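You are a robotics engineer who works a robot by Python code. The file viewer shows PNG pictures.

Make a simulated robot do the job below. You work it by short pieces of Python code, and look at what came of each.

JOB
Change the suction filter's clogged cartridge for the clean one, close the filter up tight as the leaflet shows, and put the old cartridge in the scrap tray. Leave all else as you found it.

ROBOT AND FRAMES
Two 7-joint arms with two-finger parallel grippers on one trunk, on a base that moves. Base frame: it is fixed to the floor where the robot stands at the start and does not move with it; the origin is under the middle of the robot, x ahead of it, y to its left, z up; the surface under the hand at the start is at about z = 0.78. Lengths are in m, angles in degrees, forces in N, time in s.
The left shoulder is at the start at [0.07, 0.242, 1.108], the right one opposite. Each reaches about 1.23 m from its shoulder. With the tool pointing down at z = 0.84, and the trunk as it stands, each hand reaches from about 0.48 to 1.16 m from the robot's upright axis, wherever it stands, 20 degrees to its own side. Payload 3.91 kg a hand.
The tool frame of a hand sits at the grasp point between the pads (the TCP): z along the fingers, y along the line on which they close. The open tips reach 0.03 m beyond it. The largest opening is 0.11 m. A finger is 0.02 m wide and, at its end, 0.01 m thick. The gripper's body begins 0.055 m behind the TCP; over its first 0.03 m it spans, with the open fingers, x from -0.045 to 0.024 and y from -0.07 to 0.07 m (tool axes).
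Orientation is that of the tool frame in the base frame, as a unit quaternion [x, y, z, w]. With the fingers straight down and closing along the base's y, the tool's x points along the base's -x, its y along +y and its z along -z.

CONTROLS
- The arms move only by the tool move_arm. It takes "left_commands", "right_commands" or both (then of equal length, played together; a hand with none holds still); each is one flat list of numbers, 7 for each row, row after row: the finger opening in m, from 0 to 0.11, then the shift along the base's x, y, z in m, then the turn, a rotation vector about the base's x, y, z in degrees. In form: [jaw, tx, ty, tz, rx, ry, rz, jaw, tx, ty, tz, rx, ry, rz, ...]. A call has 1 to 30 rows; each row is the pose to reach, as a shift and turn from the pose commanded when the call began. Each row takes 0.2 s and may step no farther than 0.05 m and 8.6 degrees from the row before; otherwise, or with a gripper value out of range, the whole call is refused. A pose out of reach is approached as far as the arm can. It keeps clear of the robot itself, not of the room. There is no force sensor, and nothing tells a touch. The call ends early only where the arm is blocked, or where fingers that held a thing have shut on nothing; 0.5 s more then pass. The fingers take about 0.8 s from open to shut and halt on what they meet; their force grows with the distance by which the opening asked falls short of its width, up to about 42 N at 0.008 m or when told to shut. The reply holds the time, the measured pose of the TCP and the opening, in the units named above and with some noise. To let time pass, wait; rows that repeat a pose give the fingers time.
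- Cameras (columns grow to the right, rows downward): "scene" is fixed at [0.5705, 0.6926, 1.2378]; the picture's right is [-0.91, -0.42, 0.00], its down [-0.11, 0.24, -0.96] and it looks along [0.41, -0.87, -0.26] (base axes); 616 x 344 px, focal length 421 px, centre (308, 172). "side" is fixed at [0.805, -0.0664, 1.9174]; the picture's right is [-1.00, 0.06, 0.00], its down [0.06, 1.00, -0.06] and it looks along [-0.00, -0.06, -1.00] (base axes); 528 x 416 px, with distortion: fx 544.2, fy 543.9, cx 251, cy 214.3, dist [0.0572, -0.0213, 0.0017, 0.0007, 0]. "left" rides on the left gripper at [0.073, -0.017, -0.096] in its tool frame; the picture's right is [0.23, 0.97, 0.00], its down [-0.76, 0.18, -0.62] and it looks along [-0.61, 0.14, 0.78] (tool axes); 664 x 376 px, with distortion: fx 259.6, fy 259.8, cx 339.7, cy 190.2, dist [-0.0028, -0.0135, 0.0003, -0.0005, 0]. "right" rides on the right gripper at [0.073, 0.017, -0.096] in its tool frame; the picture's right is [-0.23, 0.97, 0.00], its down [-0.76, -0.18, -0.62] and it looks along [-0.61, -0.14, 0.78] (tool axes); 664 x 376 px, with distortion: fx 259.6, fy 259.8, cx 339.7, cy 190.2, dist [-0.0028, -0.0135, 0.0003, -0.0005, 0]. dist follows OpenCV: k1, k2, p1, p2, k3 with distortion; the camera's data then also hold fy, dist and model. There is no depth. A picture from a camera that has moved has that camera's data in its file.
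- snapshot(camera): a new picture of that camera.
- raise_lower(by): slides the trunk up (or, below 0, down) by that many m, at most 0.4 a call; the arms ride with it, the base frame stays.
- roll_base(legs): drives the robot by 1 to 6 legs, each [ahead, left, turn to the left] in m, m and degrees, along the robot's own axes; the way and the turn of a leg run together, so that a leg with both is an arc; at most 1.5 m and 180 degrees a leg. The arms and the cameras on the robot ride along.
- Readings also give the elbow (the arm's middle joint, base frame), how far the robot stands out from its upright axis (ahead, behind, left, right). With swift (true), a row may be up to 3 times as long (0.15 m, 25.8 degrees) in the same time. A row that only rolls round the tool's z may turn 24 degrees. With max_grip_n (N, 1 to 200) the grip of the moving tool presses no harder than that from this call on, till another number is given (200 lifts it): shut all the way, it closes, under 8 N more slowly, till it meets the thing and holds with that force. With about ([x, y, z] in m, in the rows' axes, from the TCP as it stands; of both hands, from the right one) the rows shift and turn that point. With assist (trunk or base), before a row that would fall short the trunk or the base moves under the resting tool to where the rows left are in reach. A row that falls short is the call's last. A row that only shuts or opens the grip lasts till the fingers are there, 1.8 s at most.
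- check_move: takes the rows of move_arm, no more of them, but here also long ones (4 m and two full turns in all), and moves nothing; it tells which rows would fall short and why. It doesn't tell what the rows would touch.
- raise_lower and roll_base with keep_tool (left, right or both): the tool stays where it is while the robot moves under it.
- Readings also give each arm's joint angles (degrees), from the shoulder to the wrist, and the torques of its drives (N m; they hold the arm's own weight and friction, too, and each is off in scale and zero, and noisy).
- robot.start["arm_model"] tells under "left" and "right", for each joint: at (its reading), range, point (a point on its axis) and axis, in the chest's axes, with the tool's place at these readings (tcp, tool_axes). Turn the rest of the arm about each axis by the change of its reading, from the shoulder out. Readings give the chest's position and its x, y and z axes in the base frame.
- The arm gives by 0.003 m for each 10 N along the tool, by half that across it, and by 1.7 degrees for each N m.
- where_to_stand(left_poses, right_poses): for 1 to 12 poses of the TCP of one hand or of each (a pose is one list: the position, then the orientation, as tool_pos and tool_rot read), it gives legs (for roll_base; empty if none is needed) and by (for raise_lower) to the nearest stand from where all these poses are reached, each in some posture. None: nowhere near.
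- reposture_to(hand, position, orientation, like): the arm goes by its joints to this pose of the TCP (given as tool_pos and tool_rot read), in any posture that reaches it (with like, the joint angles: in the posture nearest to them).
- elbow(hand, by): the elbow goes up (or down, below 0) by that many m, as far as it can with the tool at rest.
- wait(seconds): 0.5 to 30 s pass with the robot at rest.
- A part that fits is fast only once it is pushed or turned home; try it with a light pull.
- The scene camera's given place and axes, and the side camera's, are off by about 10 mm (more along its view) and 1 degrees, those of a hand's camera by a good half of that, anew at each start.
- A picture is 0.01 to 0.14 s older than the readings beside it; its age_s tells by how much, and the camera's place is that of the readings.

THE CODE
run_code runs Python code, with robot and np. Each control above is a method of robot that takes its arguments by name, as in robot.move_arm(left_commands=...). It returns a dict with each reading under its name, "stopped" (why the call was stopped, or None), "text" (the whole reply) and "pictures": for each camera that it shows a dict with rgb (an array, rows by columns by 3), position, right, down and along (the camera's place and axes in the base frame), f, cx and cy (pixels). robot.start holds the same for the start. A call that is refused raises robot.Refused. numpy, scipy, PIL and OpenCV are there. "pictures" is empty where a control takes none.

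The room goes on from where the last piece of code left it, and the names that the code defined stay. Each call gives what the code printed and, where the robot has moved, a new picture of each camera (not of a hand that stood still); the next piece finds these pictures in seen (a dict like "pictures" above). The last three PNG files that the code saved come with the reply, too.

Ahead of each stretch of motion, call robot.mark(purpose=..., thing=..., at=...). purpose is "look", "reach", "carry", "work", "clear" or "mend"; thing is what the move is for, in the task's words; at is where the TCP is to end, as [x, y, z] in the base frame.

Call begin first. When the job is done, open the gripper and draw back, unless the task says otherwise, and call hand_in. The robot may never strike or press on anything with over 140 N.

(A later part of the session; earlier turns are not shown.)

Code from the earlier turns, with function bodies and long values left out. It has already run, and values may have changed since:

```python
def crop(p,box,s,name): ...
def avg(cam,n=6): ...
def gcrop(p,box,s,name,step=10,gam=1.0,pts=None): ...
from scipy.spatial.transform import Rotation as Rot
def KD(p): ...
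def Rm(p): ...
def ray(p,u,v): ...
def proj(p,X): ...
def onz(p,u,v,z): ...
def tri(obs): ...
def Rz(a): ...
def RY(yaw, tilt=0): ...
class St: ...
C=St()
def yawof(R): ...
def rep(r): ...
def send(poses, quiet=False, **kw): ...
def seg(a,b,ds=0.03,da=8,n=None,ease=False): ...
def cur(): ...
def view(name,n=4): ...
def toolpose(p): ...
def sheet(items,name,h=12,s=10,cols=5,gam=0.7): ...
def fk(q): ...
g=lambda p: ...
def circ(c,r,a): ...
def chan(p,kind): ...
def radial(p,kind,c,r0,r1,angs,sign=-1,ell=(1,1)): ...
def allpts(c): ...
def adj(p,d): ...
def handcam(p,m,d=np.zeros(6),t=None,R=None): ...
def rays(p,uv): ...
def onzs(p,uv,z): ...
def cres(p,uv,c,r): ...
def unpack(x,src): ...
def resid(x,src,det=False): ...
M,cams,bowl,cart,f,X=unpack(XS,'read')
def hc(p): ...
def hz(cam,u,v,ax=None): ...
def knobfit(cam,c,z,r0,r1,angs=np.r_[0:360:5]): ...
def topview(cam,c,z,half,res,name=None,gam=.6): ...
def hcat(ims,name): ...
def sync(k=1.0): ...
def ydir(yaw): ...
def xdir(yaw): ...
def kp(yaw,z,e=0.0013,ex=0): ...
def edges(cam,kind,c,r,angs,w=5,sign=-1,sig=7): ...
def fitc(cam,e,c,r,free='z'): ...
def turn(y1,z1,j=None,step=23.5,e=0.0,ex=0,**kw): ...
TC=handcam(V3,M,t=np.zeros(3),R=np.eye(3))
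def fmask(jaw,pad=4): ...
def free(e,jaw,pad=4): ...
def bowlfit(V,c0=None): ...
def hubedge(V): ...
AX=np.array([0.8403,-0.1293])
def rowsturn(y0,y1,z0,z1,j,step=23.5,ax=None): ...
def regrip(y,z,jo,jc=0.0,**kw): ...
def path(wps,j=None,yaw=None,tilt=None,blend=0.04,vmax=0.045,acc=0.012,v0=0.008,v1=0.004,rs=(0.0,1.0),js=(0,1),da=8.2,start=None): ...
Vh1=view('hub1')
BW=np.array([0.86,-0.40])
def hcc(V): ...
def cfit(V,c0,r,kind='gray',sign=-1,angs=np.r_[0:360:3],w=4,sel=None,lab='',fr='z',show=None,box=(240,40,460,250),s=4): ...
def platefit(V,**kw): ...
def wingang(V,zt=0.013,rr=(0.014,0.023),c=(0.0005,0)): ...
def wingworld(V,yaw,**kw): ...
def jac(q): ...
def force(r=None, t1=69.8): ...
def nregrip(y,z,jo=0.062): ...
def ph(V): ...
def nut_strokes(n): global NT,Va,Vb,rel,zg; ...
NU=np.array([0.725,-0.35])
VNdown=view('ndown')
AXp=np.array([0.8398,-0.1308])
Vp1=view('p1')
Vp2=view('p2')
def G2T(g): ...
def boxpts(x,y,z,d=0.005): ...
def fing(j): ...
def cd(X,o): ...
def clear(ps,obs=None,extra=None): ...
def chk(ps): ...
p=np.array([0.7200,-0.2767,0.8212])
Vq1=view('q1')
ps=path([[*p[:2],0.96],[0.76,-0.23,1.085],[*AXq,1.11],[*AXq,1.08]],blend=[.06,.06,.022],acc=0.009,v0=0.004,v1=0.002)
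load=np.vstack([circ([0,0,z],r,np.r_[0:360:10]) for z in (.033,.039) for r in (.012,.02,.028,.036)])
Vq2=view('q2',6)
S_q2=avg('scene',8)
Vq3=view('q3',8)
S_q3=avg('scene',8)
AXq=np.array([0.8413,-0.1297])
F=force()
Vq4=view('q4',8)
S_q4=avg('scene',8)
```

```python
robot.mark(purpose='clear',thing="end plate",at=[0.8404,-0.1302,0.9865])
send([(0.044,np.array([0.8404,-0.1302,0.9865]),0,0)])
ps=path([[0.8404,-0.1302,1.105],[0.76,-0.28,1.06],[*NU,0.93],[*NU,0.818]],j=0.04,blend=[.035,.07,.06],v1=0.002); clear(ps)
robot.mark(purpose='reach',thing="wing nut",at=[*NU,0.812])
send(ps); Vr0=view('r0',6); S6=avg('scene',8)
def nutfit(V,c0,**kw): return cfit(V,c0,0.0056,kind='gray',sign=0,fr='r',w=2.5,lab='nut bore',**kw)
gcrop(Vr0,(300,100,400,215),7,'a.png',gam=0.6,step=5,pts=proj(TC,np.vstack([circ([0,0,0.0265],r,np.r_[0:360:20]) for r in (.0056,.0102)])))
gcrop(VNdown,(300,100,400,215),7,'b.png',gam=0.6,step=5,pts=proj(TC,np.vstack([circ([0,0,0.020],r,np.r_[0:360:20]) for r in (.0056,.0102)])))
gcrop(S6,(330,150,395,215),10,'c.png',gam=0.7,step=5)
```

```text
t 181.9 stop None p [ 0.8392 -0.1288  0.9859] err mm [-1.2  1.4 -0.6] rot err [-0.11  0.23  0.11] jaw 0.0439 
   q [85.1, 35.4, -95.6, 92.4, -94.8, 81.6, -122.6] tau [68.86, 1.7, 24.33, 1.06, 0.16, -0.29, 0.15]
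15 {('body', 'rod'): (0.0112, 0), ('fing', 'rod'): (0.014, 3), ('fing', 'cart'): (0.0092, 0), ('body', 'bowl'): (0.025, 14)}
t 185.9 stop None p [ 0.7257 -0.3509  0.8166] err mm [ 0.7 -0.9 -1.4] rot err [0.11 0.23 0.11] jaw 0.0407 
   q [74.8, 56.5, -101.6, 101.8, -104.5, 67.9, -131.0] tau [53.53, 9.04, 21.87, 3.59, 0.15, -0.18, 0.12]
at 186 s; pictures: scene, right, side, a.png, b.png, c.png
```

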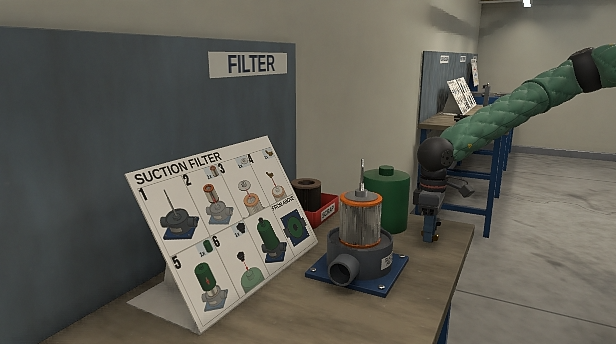

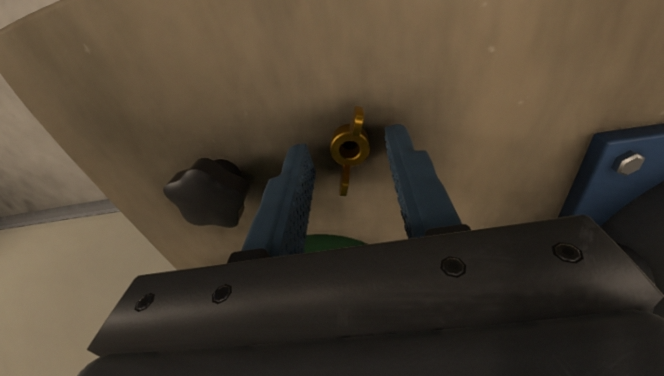

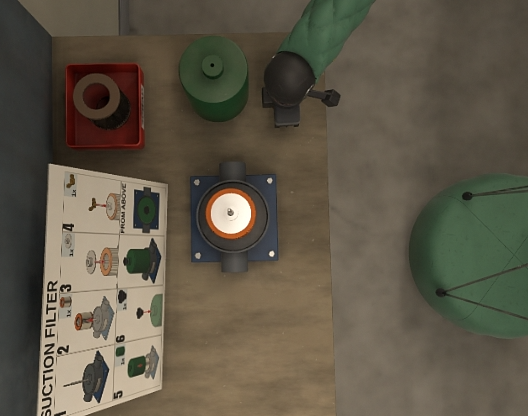

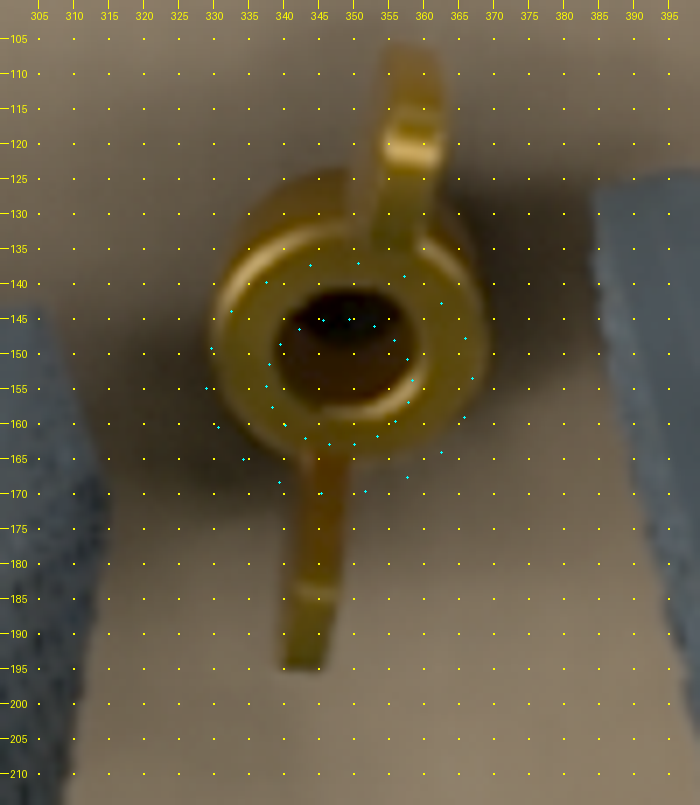

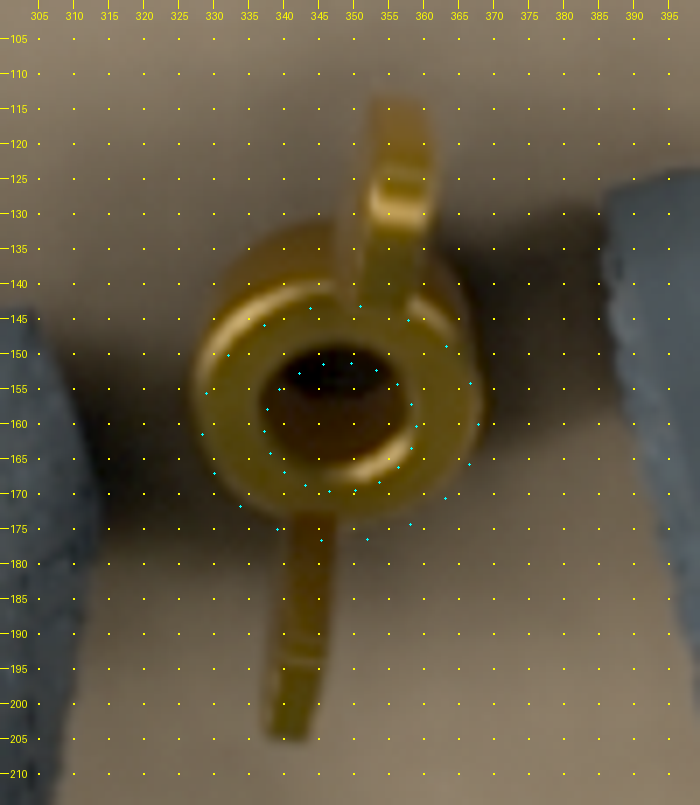

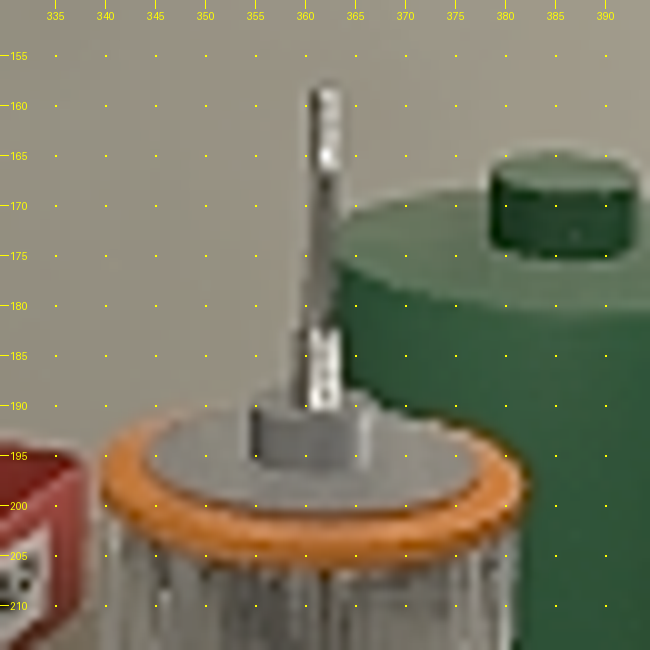

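```python
p=np.array([0.7236,-0.3493,0.8122])
send([(0.04,p,0,0),(0.0,p,0,0)]); Vr1=view('r1',6)
gcrop(Vr1,(300,100,400,215),6,'a.png',gam=0.6,step=5,pts=proj(TC,np.vstack([circ([0,0,0.022],r,np.r_[0:360:20]) for r in (.0056,.0102)])))
if 0.017<C.last['right_grip_width']<0.021:
    AXr=np.array([0.8404,-0.1301])
    robot.mark(purpose='carry',thing="wing nut",at=[*AXr,1.002])
    ps=path([[*p[:2],0.95],[0.76,-0.27,1.07],[*AXr,1.105],[*AXr,1.074]],yaw=43,blend=[.06,.06,.022],acc=0.009,v0=0.004,v1=0.002,rs=(.3,.85))
    clear(ps); send(ps); Vr2=view('r2',8); S_r2=avg('scene',8)
    gcrop(Vr2,(300,75,400,215),6,'b.png',gam=0.7,step=5,pts=proj(TC,[[0,0,z] for z in np.arange(.02,.11,.01)])); gcrop(S_r2,(340,135,385,175),16,'c.png',gam=0.7,step=5)
    platefit(Vr2)
```

```text
t 186.8 stop None p [ 0.724  -0.3506  0.8111] err mm [ 0.4 -1.3 -1.1] rot err [0.11 0.23 0.11] jaw 0.0186 
   q [74.4, 56.3, -101.7, 101.6, -104.7, 67.5, -130.9] tau [52.59, 9.9, 22.01, 3.64, 0.1, -0.25, 0.19]
15 {('body', 'bowl'): (0.0264, 3), ('fing', 'rod'): (0.0089, 14)}
t 191.0 stop None p [ 0.8389 -0.1298  1.0725] err mm [-1.5  0.3 -1.5] rot err [ 0.19 -0.17 -0.18] jaw 0.0186 
   q [89.8, 36.3, -93.3, 94.1, -91.0, 86.0, -164.9] tau [69.58, 1.46, 24.93, 0.34, 0.14, -0.17, 0.19]
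plate at [ 0.8408 -0.1296  0.9545] r 0.036 in tool mm [ -0.6    0.08 119.46] res 0.09 109
at 191 s; pictures: scene, right, side, a.png, b.png, c.png
```

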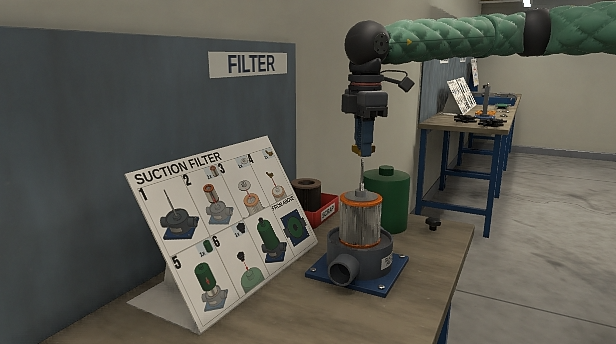

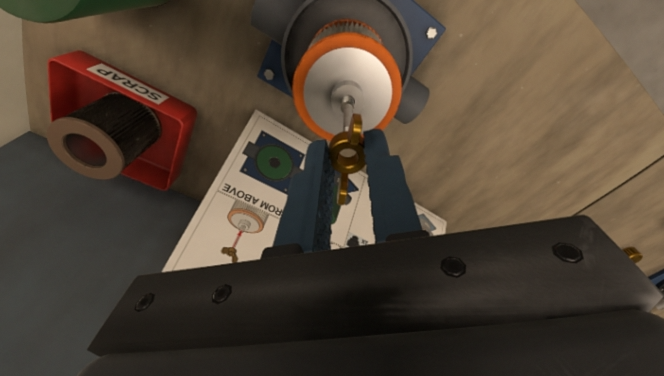

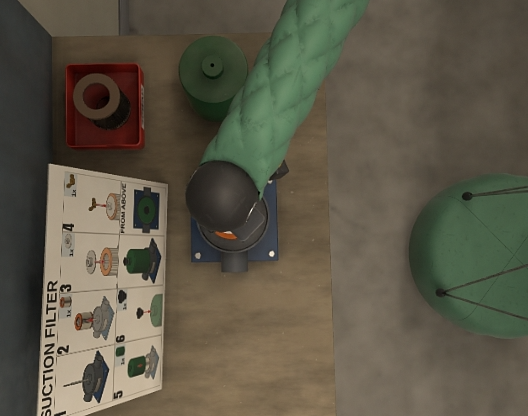

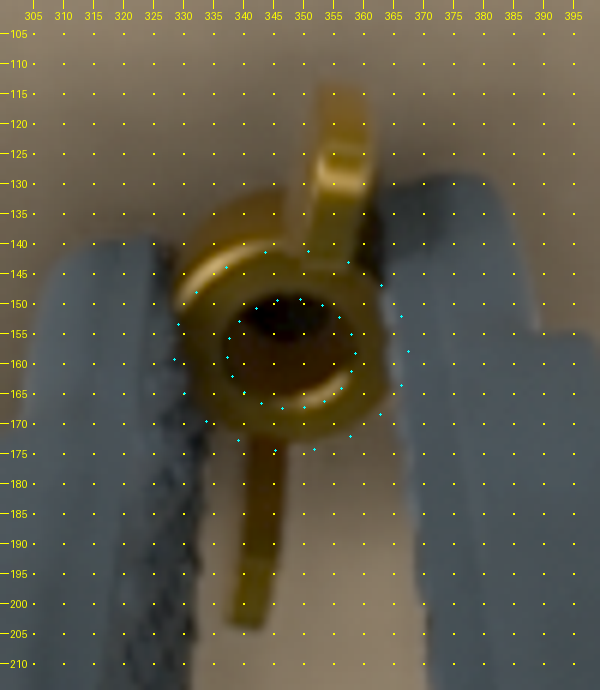

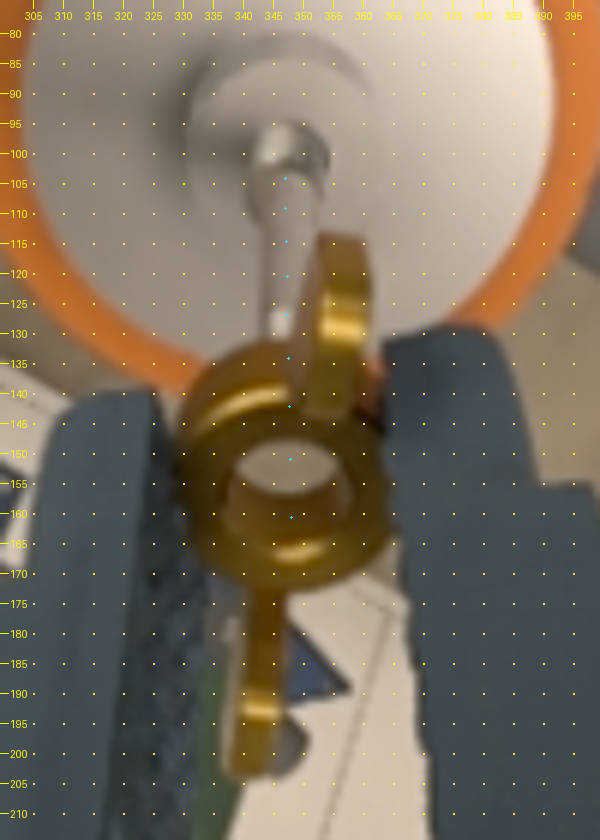

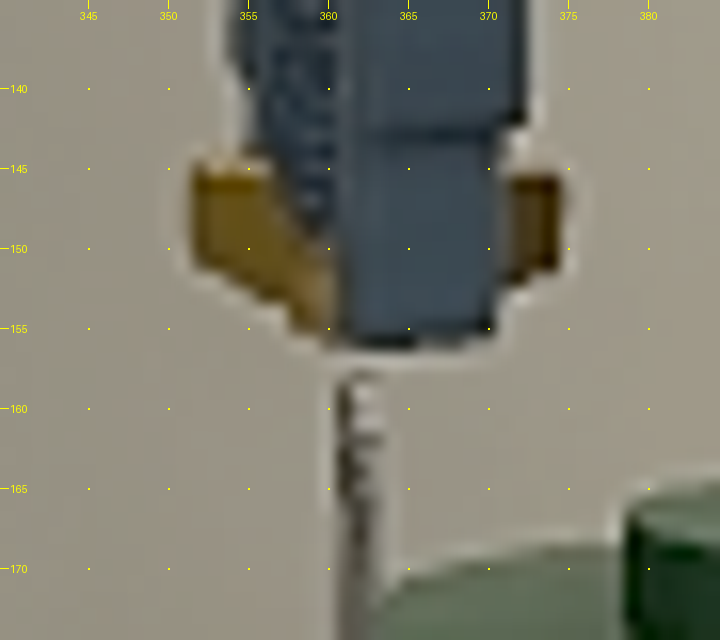

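```python
AXr=np.array([0.8407,-0.1299])
send(path([[*AXr,1.020]],acc=0.005,v0=0.003,v1=0.002)); print(force().round(1)); Vr3=view('r3',8); S_r3=avg('scene',8); platefit(Vr3)
gcrop(Vr3,(300,95,400,215),6,'b.png',gam=0.7,step=5,pts=proj(TC,[[0,0,z] for z in np.arange(-.02,.07,.01)])); gcrop(S_r3,(340,155,385,200),16,'c.png',gam=0.7,step=5)
```

```text
t 192.5 stop None p [ 0.8407 -0.1308  1.0196] err mm [ 0.  -0.9 -0.4] rot err [ 0.15 -0.06 -0.18] jaw 0.0186 
   q [86.7, 36.0, -94.5, 93.2, -93.7, 83.2, -165.2] tau [70.3, 1.64, 25.43, 0.54, -0.04, -0.31, 0.16]
[0.4 0.  0.5]
plate at [ 0.8405 -0.1287  0.9533] r 0.036 in tool mm [-0.72  0.99 66.68] res 0.1 77
at 193 s; pictures: scene, right, side, b.png, c.png
```

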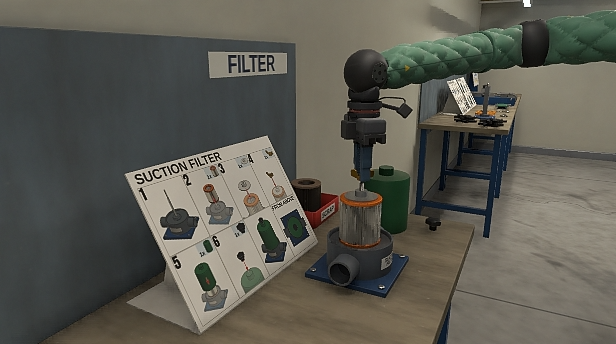

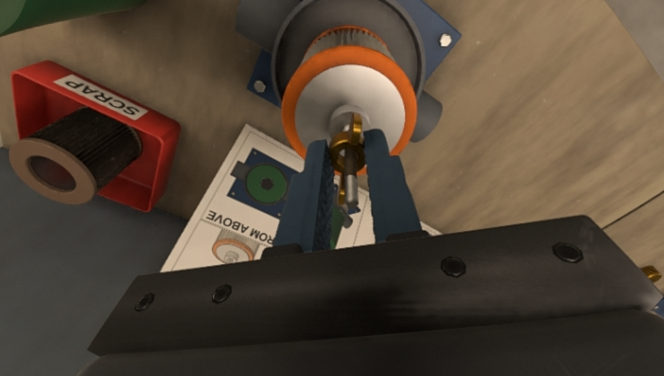

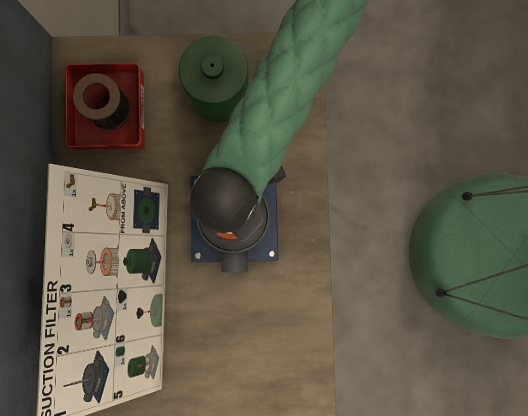

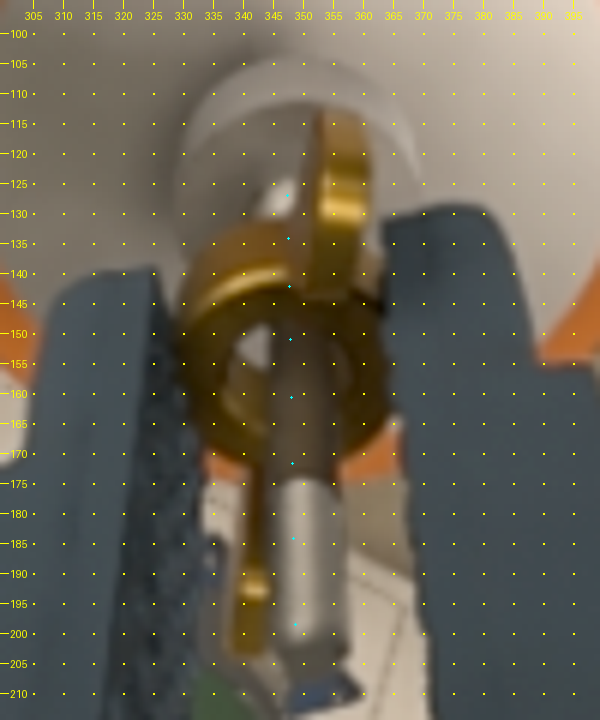

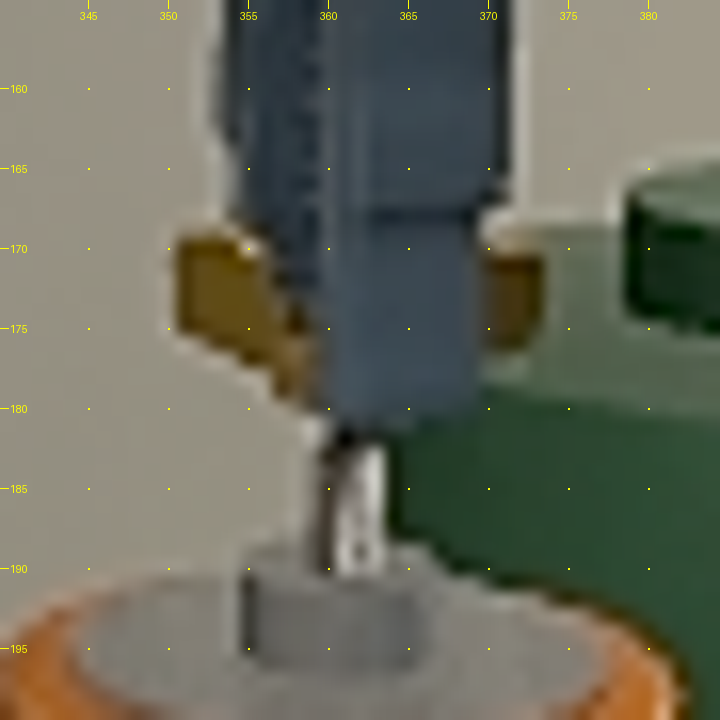

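```python
AXr=np.array([0.8405,-0.1288])
r=send([(0,np.r_[AXr,z],43,0) for z in (1.017,1.013,1.009,1.005,1.001)]); print(force().round(1)); Vr4=view('r4',8); h0=ph(Vr4)
gcrop(Vr4,(300,95,400,215),6,'b.png',gam=0.7,step=5); gcrop(avg('scene',8),(340,155,385,200),16,'c.png',gam=0.7,step=5)
```

```text
t 193.7 stop None p [ 0.8407 -0.1306  1.    ] err mm [ 0.2 -1.8 -1. ] rot err [ 0.15 -0.06 -0.18] jaw 0.0186 
   q [85.6, 35.7, -94.9, 92.8, -94.5, 82.3, -165.2] tau [65.27, 0.42, 22.17, 1.33, -0.07, -0.65, 0.26]
[ 1.5  1.3 -6.6]
plate at [ 0.8404 -0.1288  0.9521] r 0.036 in tool mm [ 0.14  0.06 48.86] res 0.05 74
at 194 s; pictures: scene, right, side, b.png, c.png
```

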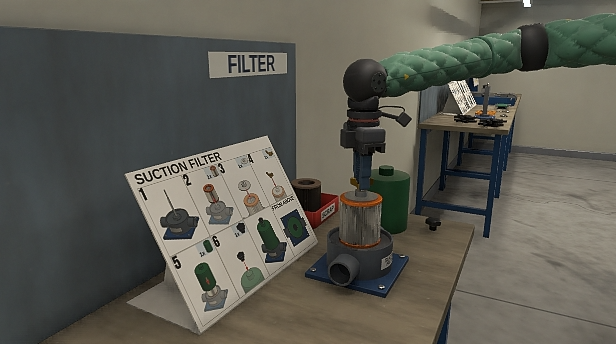

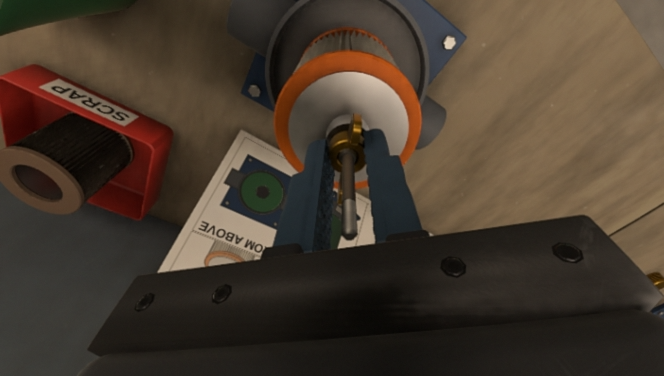

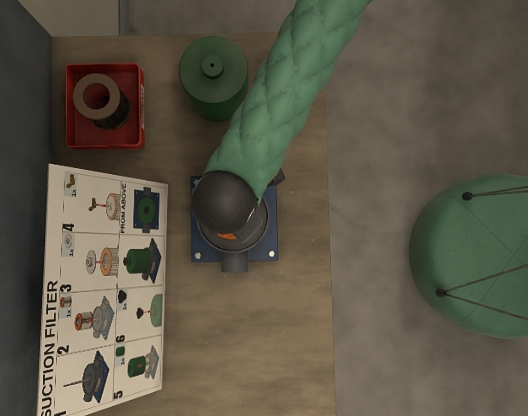

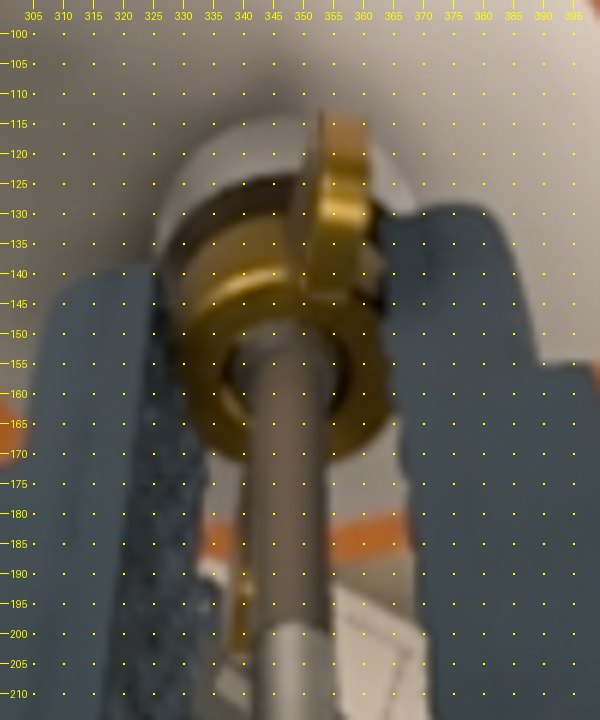

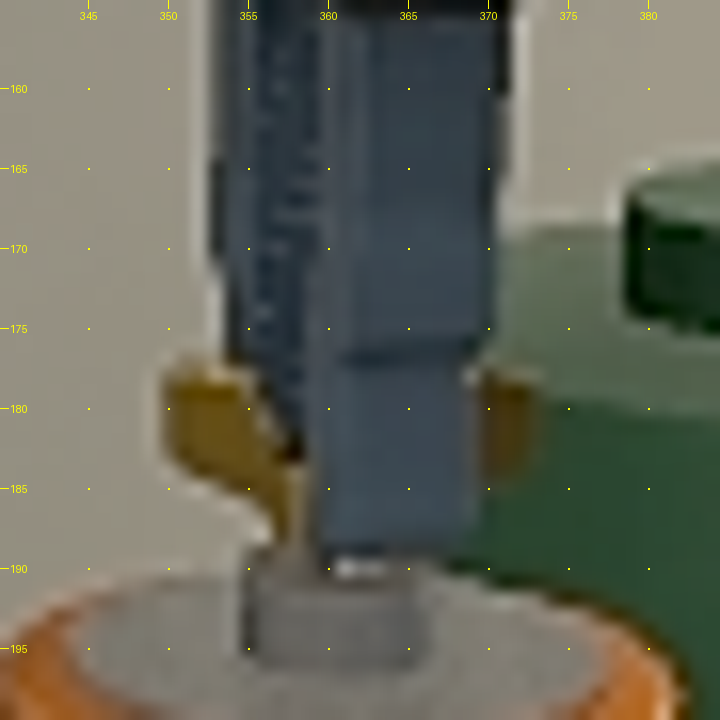

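```python
AXn=np.array([0.8403,-0.1294])
robot.mark(purpose='work',thing="wing nut",at=[*AXn,0.9997])
r=send(rowsturn(43,-47,1.001,1.0006,0,step=15,ax=AXn)); print(force().round(1)); Vr5=view('r5'); h1=ph(Vr5); w=wingang(Vr5); print('sink',(h0-h1)*1e3,w)
if abs(w-23)<6 and abs(r['right_joint torques'][6]-.18)<.25:
    r=send(rowsturn(-47,-272,1.0006,0.9997,0,ax=AXn)); print(force().round(1)); Vr5=view('r5'); h1=ph(Vr5); print('sink',(h0-h1)*1e3,wingang(Vr5))
gcrop(Vr5,(300,95,400,215),6,'b.png',gam=0.7,step=5); gcrop(avg('scene',8),(340,155,385,200),16,'c.png',gam=0.7,step=5)
```

```text
t 195.3 stop None p [ 0.8403 -0.1309  1.0007] err mm [ 0.  -1.5  0.1] rot err [0.   0.   0.08] jaw 0.0186 
   q [84.6, 35.7, -93.3, 92.7, -95.4, 83.5, -75.6] tau [65.38, -1.3, 23.06, 2.64, 0.64, -0.58, 0.22]
[-1.5  2.8 -5.2]
plate at [ 0.84   -0.1285  0.9521] r 0.036 in tool mm [ 0.87  0.44 48.47] res 0.09 74
sink 0.3955296794568852 25.5
t 197.8 stop None p [ 0.8399 -0.1289  0.9992] err mm [-0.4  0.5 -0.5] rot err [ 0.16 -0.16  0.38] jaw 0.0186 
   q [80.1, 35.8, -87.0, 92.8, -98.6, 87.1, 148.8] tau [67.72, 4.51, 23.54, 1.61, -0.29, -0.46, 0.16]
[ 1.8 -0.  -3.5]
plate at [ 0.8406 -0.1295  0.9521] r 0.036 in tool mm [ 0.09 -0.28 47.61] res 0.11 72
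sink 1.2567073144557073 25.0
at 198 s; pictures: scene, right, side, b.png, c.png
```

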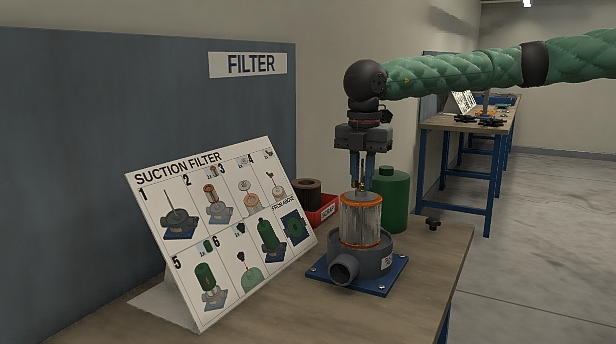

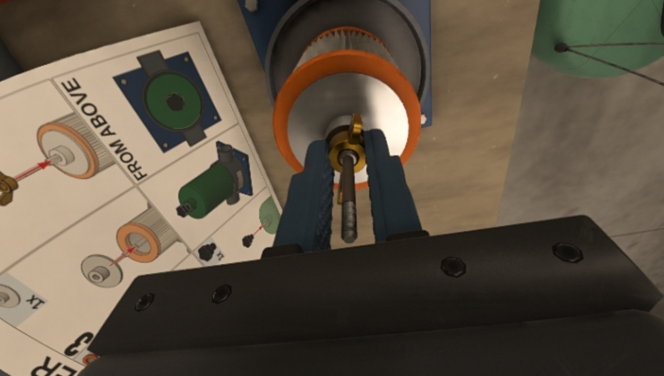

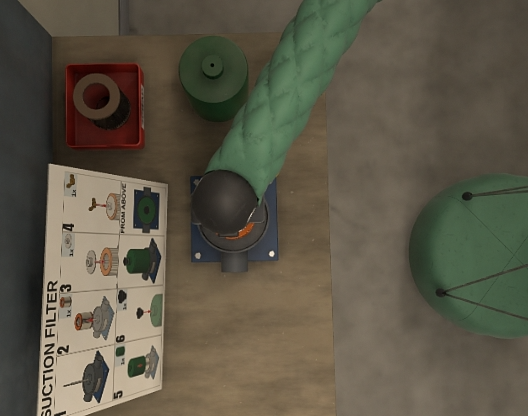

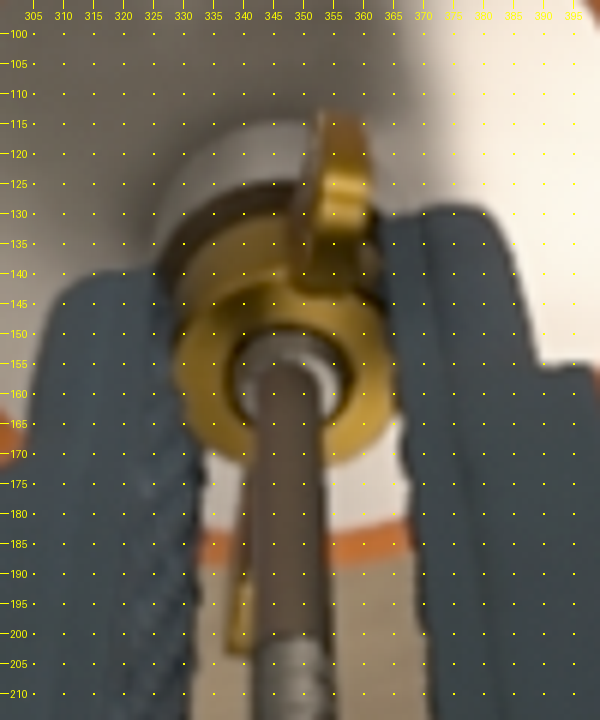

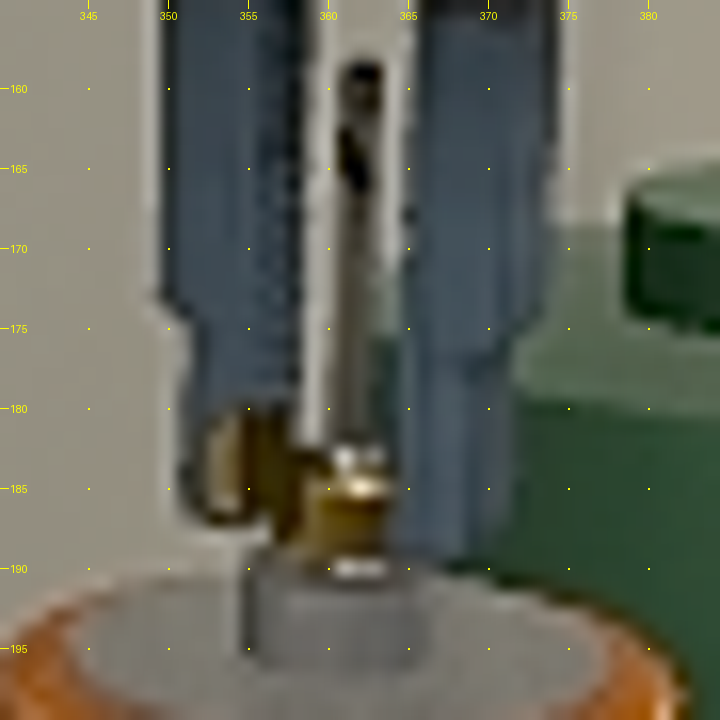

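```python
AXn=np.array([0.8402,-0.1295])
NT2=315; rel=22.5; zg=1.0006
for k in range(2):
    d=315 if rel>0 else 225; rel=-rel; sink=0.0015*d/360
    robot.mark(purpose='work',thing="wing nut",at=[*AXn,zg-sink])
    nregrip(-272+d,zg); Va=view('na'); ha=ph(Va)
    r=send(rowsturn(C.yaw,-272,zg,zg-sink,0,ax=AXn)); F=force(); Vb=view('nb'); hb=ph(Vb); NT2+=d; w=wingang(Vb)
    print('== total',NT2,'sink',round((ha-hb)*1e3,2),'expected',round(sink*1e3,2),'F',F.round(1),'wing',wingang(Va),w,rel); zg-=sink
    if r['stopped'] or abs(w-rel)>9 or abs(r['right_joint torques'][6]-.18)>.25: break
gcrop(Vb,(300,95,400,215),6,'b.png',gam=0.7,step=5); gcrop(avg('scene',8),(340,155,385,200),16,'c.png',gam=0.7,step=5)
```

```text
t 202.3 stop None p [ 0.8408 -0.129   0.9996] err mm [ 0.6  0.5 -1. ] rot err [0.02 0.26 0.07] jaw 0.0186 
   q [86.0, 35.5, -95.3, 92.6, -94.0, 82.4, -165.5] tau [70.6, 2.98, 25.43, 0.94, -0.03, -0.2, 0.23]
plate at [ 0.8398 -0.1298  0.9536] r 0.036 in tool mm [ 0.5   0.04 46.99] res 0.09 74
t 205.5 stop None p [ 0.8409 -0.1289  0.9978] err mm [ 0.7  0.6 -1.5] rot err [ 0.08 -0.08  0.06] jaw 0.0186 
   q [80.1, 35.7, -87.2, 92.9, -98.8, 86.9, 149.1] tau [67.52, 5.11, 23.4, 2.1, -0.11, -0.24, 0.11]
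plate at [ 0.8404 -0.1301  0.9538] r 0.036 in tool mm [ 0.58 -0.26 45.52] res 0.08 73
== total 630 sink 1.47 expected 1.31 F [ 0.6 -0.4 -3.2] wing -17.5 -18.0 -22.5
t 209.5 stop None p [ 0.8405 -0.1296  0.9988] err mm [ 0.3 -0.1 -0.5] rot err [-0.32  0.14 -0.13] jaw 0.0186 
   q [85.1, 35.6, -94.1, 92.7, -94.9, 83.2, -75.2] tau [71.05, 2.21, 25.59, 0.97, -0.22, -0.58, 0.2]
plate at [ 0.8404 -0.1289  0.9534] r 0.036 in tool mm [ 0.26  0.56 45.9 ] res 0.1 74
t 211.9 stop None p [ 0.8396 -0.1299  0.9971] err mm [-0.6 -0.4 -1.2] rot err [ 0.24 -0.09 -0.11] jaw 0.0186 
   q [79.6, 35.8, -86.4, 92.9, -99.1, 87.3, 149.0] tau [67.63, 1.91, 23.51, 3.24, 0.32, -0.44, 0.15]
plate at [ 0.8405 -0.1291  0.9533] r 0.036 in tool mm [-0.46 -0.31 45.04] res 0.11 74
== total 855 sink 0.86 expected 0.94 F [-0.6  1.4 -2.6] wing 26.0 25.0 22.5
at 212 s; pictures: scene, side, b.png, c.png
```

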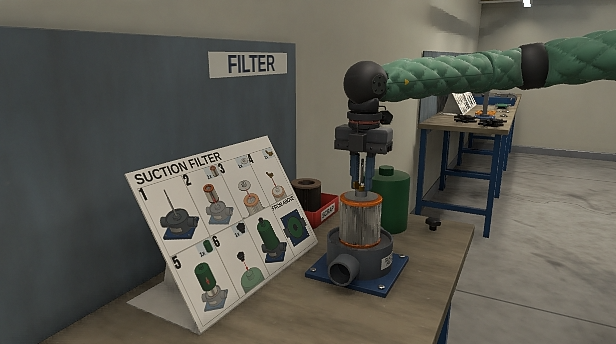

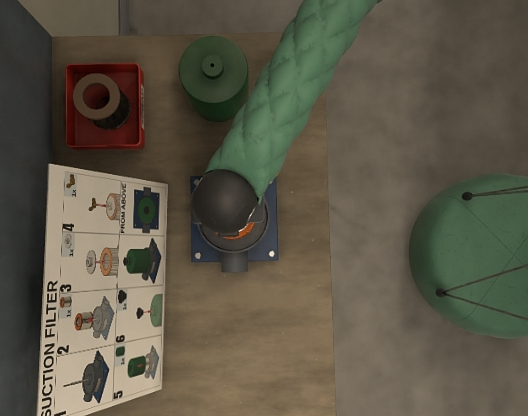

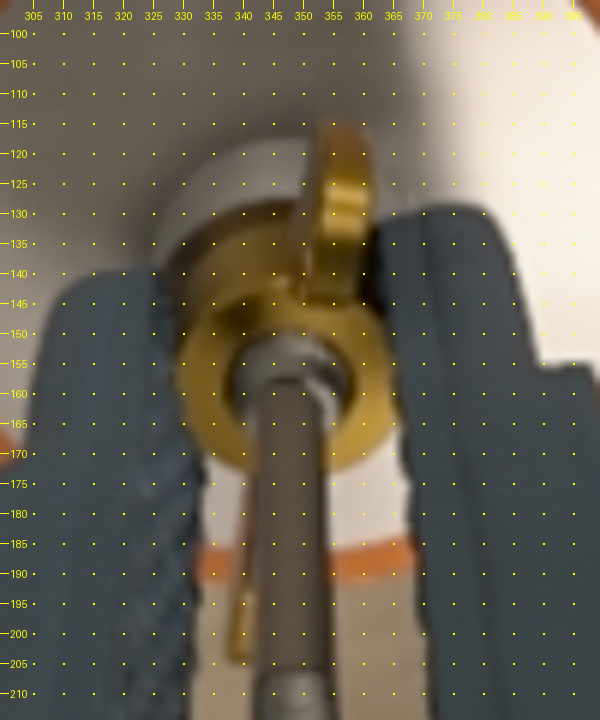

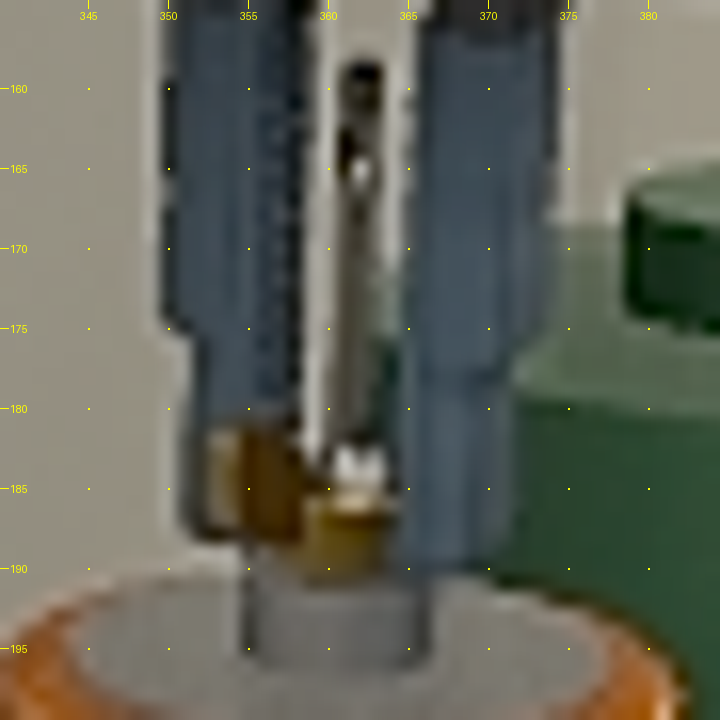

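```python
zg=0.9986
robot.mark(purpose='work',thing="wing nut",at=[*AXn,0.9973])
nregrip(43,zg); Va=view('na'); ha=ph(Va); w0=wingang(Va); rel=-22.5
def tstep(d,pitch,ax,step=23.5):
    r=send(rowsturn(C.yaw,C.yaw-d,C.p[2],C.p[2]-pitch*d/360,0,ax=ax,step=step),quiet=True)
    er=(Rot.from_quat(r['right_tool_rot'])*C.R.inv()).as_rotvec(degrees=True)[2]; t7=r['right_joint torques'][6]-0.18
    print('yaw',round(C.yaw,1),'t7',round(t7,2),'lag',round(er,2),'jaw',r['right_grip_width'],'F',force(r).round(1),r['stopped'],end=' ')
    return r,t7,er
for d in (135,45,45,45,45):
    r,t7,er=tstep(d,0.0015,AXn); NT2+=d; Vb=view('nb',2); w=wingang(Vb); print('wing',w,'total',NT2)
    if abs(t7)>0.15 or abs(w-w0)>4 or r['stopped'] or er>0.8: break
print('sink',(ha-ph(Vb))*1e3)
gcrop(Vb,(300,95,400,215),6,'b.png',gam=0.7,step=5); gcrop(avg('scene',8),(340,155,385,200),16,'c.png',gam=0.7,step=5)
```

```text
t 216.7 stop None p [ 0.8409 -0.1301  0.996 ] err mm [ 0.7 -0.6 -2.6] rot err [ 0.21  0.08 -0.08] jaw 0.0186 
   q [86.3, 35.6, -95.9, 92.6, -93.7, 81.7, -165.5] tau [70.26, 4.05, 24.48, -0.66, -0.65, -0.12, 0.23]
plate at [ 0.8401 -0.1296  0.9539] r 0.036 in tool mm [ 0.17  0.03 44.68] res 0.08 74
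yaw -92.0 t7 -0.09 lag -0.11 jaw 0.0186 F [0.7 1.5 1.2] None wing -17.0 total 990
yaw -137.0 t7 0.1 lag -0.08 jaw 0.0186 F [2.1 1.4 3.2] None wing -17.5 total 1035
yaw -182.0 t7 -0.07 lag 0.05 jaw 0.0186 F [-0.6  1.5  0.8] None wing -17.5 total 1080
yaw -227.0 t7 0.57 lag 0.74 jaw 0.0197 F [ 0.1  0.2 -1.9] None wing -25.0 total 1125
plate at [ 0.8406 -0.1288  0.9536] r 0.036 in tool mm [-0.26 -0.74 43.83] res 0.1 72
sink 0.8523216214381124
at 221 s; pictures: scene, right, side, b.png, c.png
```

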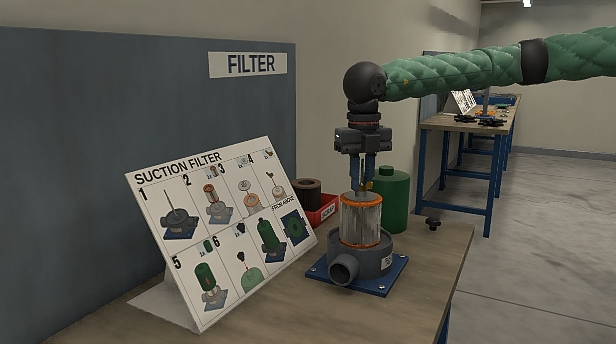

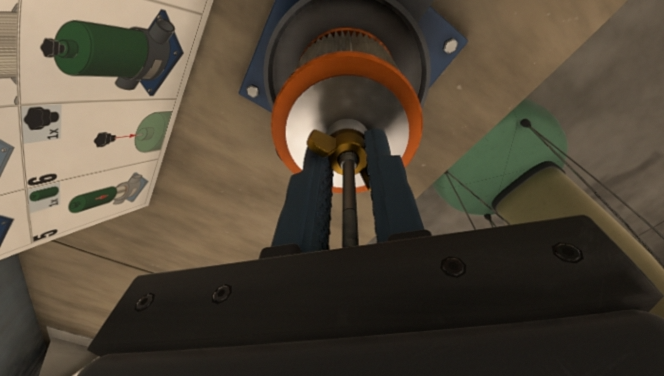

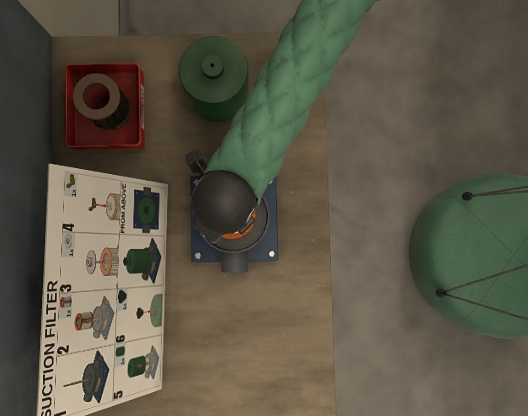

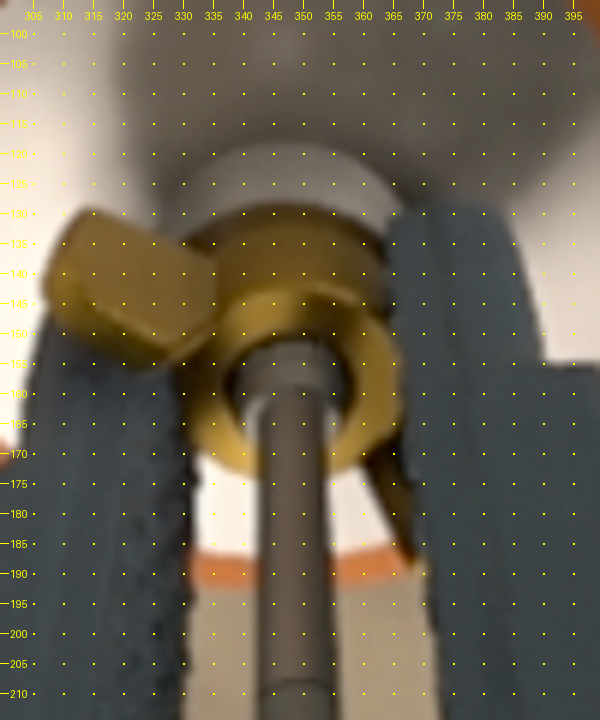

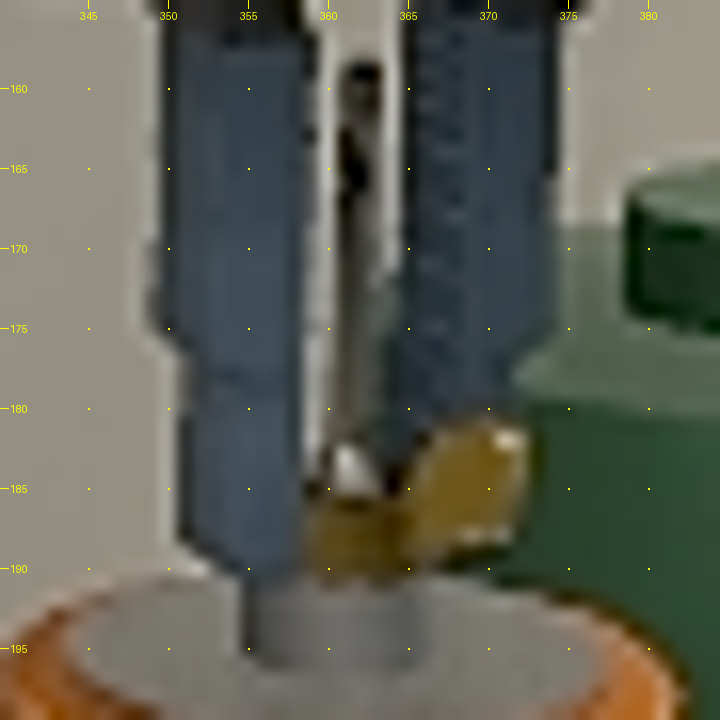

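```python
Sa=avg('scene',8); Vt0=view('nt0')
r,t7,er=tstep(6,0,AXn); Vt1=view('nt1'); print(wingang(Vt0),wingang(Vt1)); Sb=avg('scene',8)
hcat([topview(hcc(V),AXn,0.985,.035,.00014) for V in (Vt0,Vt1)],'a.png')
```

```text
yaw -233.0 t7 0.86 lag 1.46 jaw 0.0197 F [ 1.1 -0.9 -0.3] None -24.5 -25.0
at 221 s; pictures: scene, right, side, a.png
```

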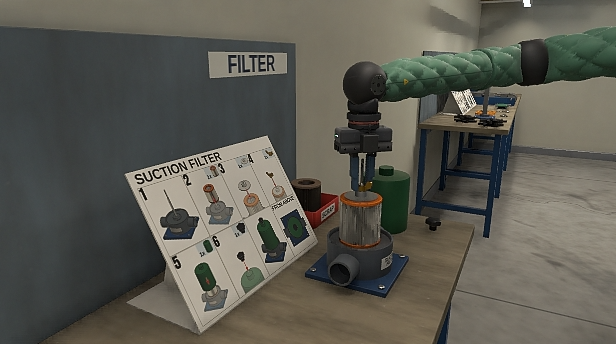

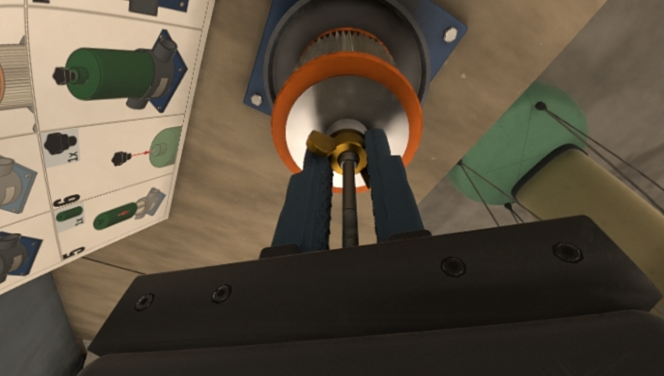

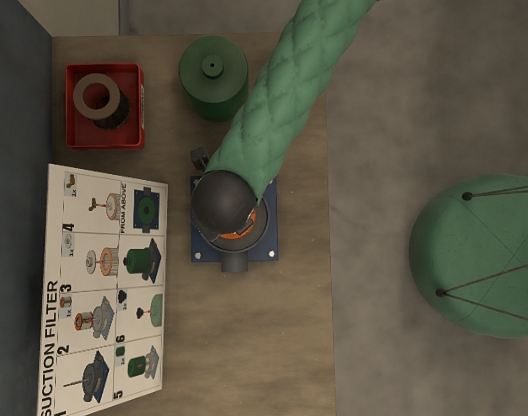

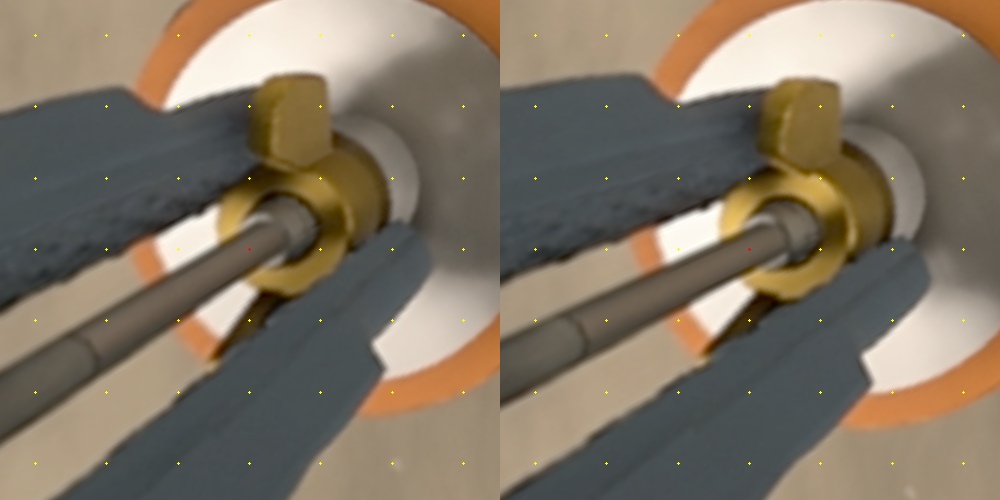

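```python
r,t7,er=tstep(5,0,AXn); Vt2=view('nt2'); print(wingang(Vt2))
hcat([topview(hcc(V),AXn,0.985,.035,.00014) for V in (Vt1,Vt2)],'a.png')
```

```text
yaw -238.0 t7 0.98 lag 1.44 jaw 0.0198 F [-0.3  1.2 -1.3] None -24.5
at 222 s; pictures: scene, right, side, a.png
```

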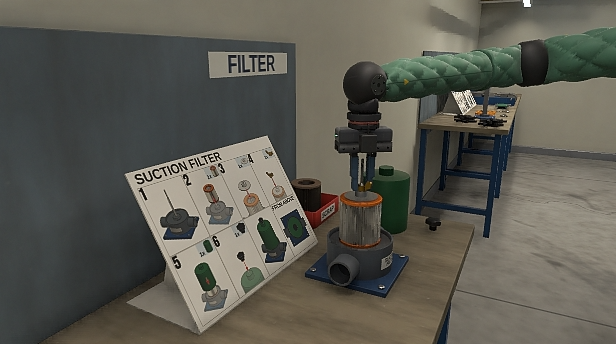

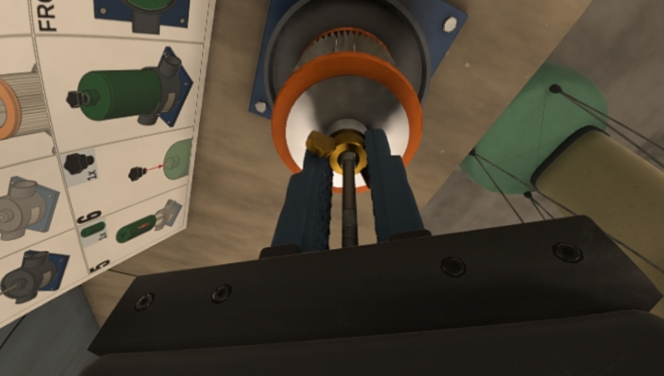

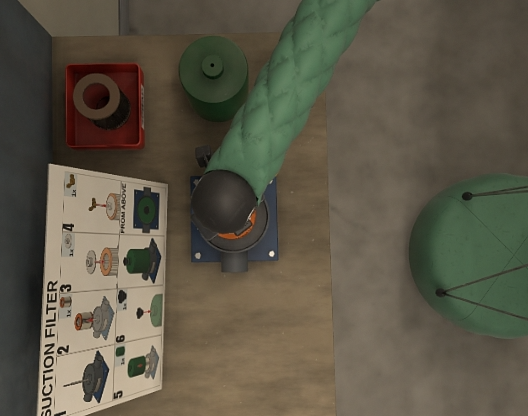

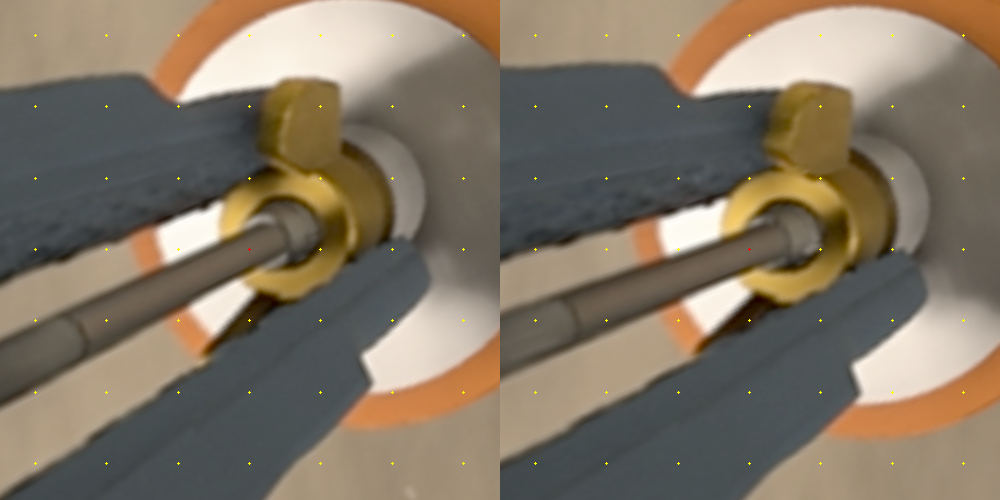

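```python
robot.mark(purpose='clear',thing="wing nut",at=list(C.p))
send([(0.06,C.p.copy(),C.yaw,0)]); Vt3=view('nt3')
ps=path([[*AXn,1.115],[0.848,-0.24,1.11],[*BW,1.05],[*BW,0.970]],yaw=0,blend=[.035,.05,.05],rs=(.13,.85),v1=0.002); clear(ps)
robot.mark(purpose='reach',thing="filter's bowl",at=[*BW,0.9645])
send(ps); Vb0=view('b0',6); S7=avg('scene',10); D7=avg('side',10)
def bfit(V,c0,**kw): return cfit(V,c0,bowl[3],kind='green',angs=np.r_[0:360:1.5],sel=lambda e:(e[:,1]>85)&~((e[:,0]>300)&(e[:,0]<395)),lab='bowl',**kw)
bfit(Vb0,[*BW,0.926],show='a.png',box=(220,40,480,250),s=3); bfit(Vh1,[*AX,0.995])
gcrop(S7,(330,150,395,215),10,'b.png',gam=0.7,step=5); gcrop(D7,(200,182,262,244),10,'c.png',gam=0.9,step=5)
```

```text
t 222.3 stop None p [ 0.8398 -0.1306  0.9966] err mm [-0.4 -1.1 -0.9] rot err [0.11 0.2  0.1 ] jaw 0.0594 
   q [80.6, 35.8, -88.0, 92.6, -98.1, 86.5, 114.8] tau [68.64, 2.95, 24.73, 2.26, 0.03, -0.29, 0.1]
35 {('body', 'rod'): (0.0222, 0), ('fing', 'rod'): (0.0246, 3), ('fing', 'cart'): (0.0202, 0), ('fing', 'bhub'): (0.0101, 34), ('fing', 'bowl'): (0.004, 34)}
t 230.7 stop None p [ 0.8595 -0.4009  0.9674] err mm [-0.5 -0.9 -2.6] rot err [-0.11 -0.11  0.  ] jaw 0.0594 
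   q [79.8, 52.9, -89.6, 87.4, -96.3, 81.6, -145.0] tau [61.82, 7.52, 24.07, 1.95, 0.0, -0.31, 0.22]
bowl at [ 0.8605 -0.3997  0.926 ] r 0.0643 in tool mm [-0.51  0.26 44.02] res 0.39 62
bowl at [ 0.8405 -0.1295  0.9952] r 0.0643 in tool mm [-0.23 -0.21 37.26] res 0.17 71
at 231 s; pictures: scene, right, side, a.png, b.png, c.png
```

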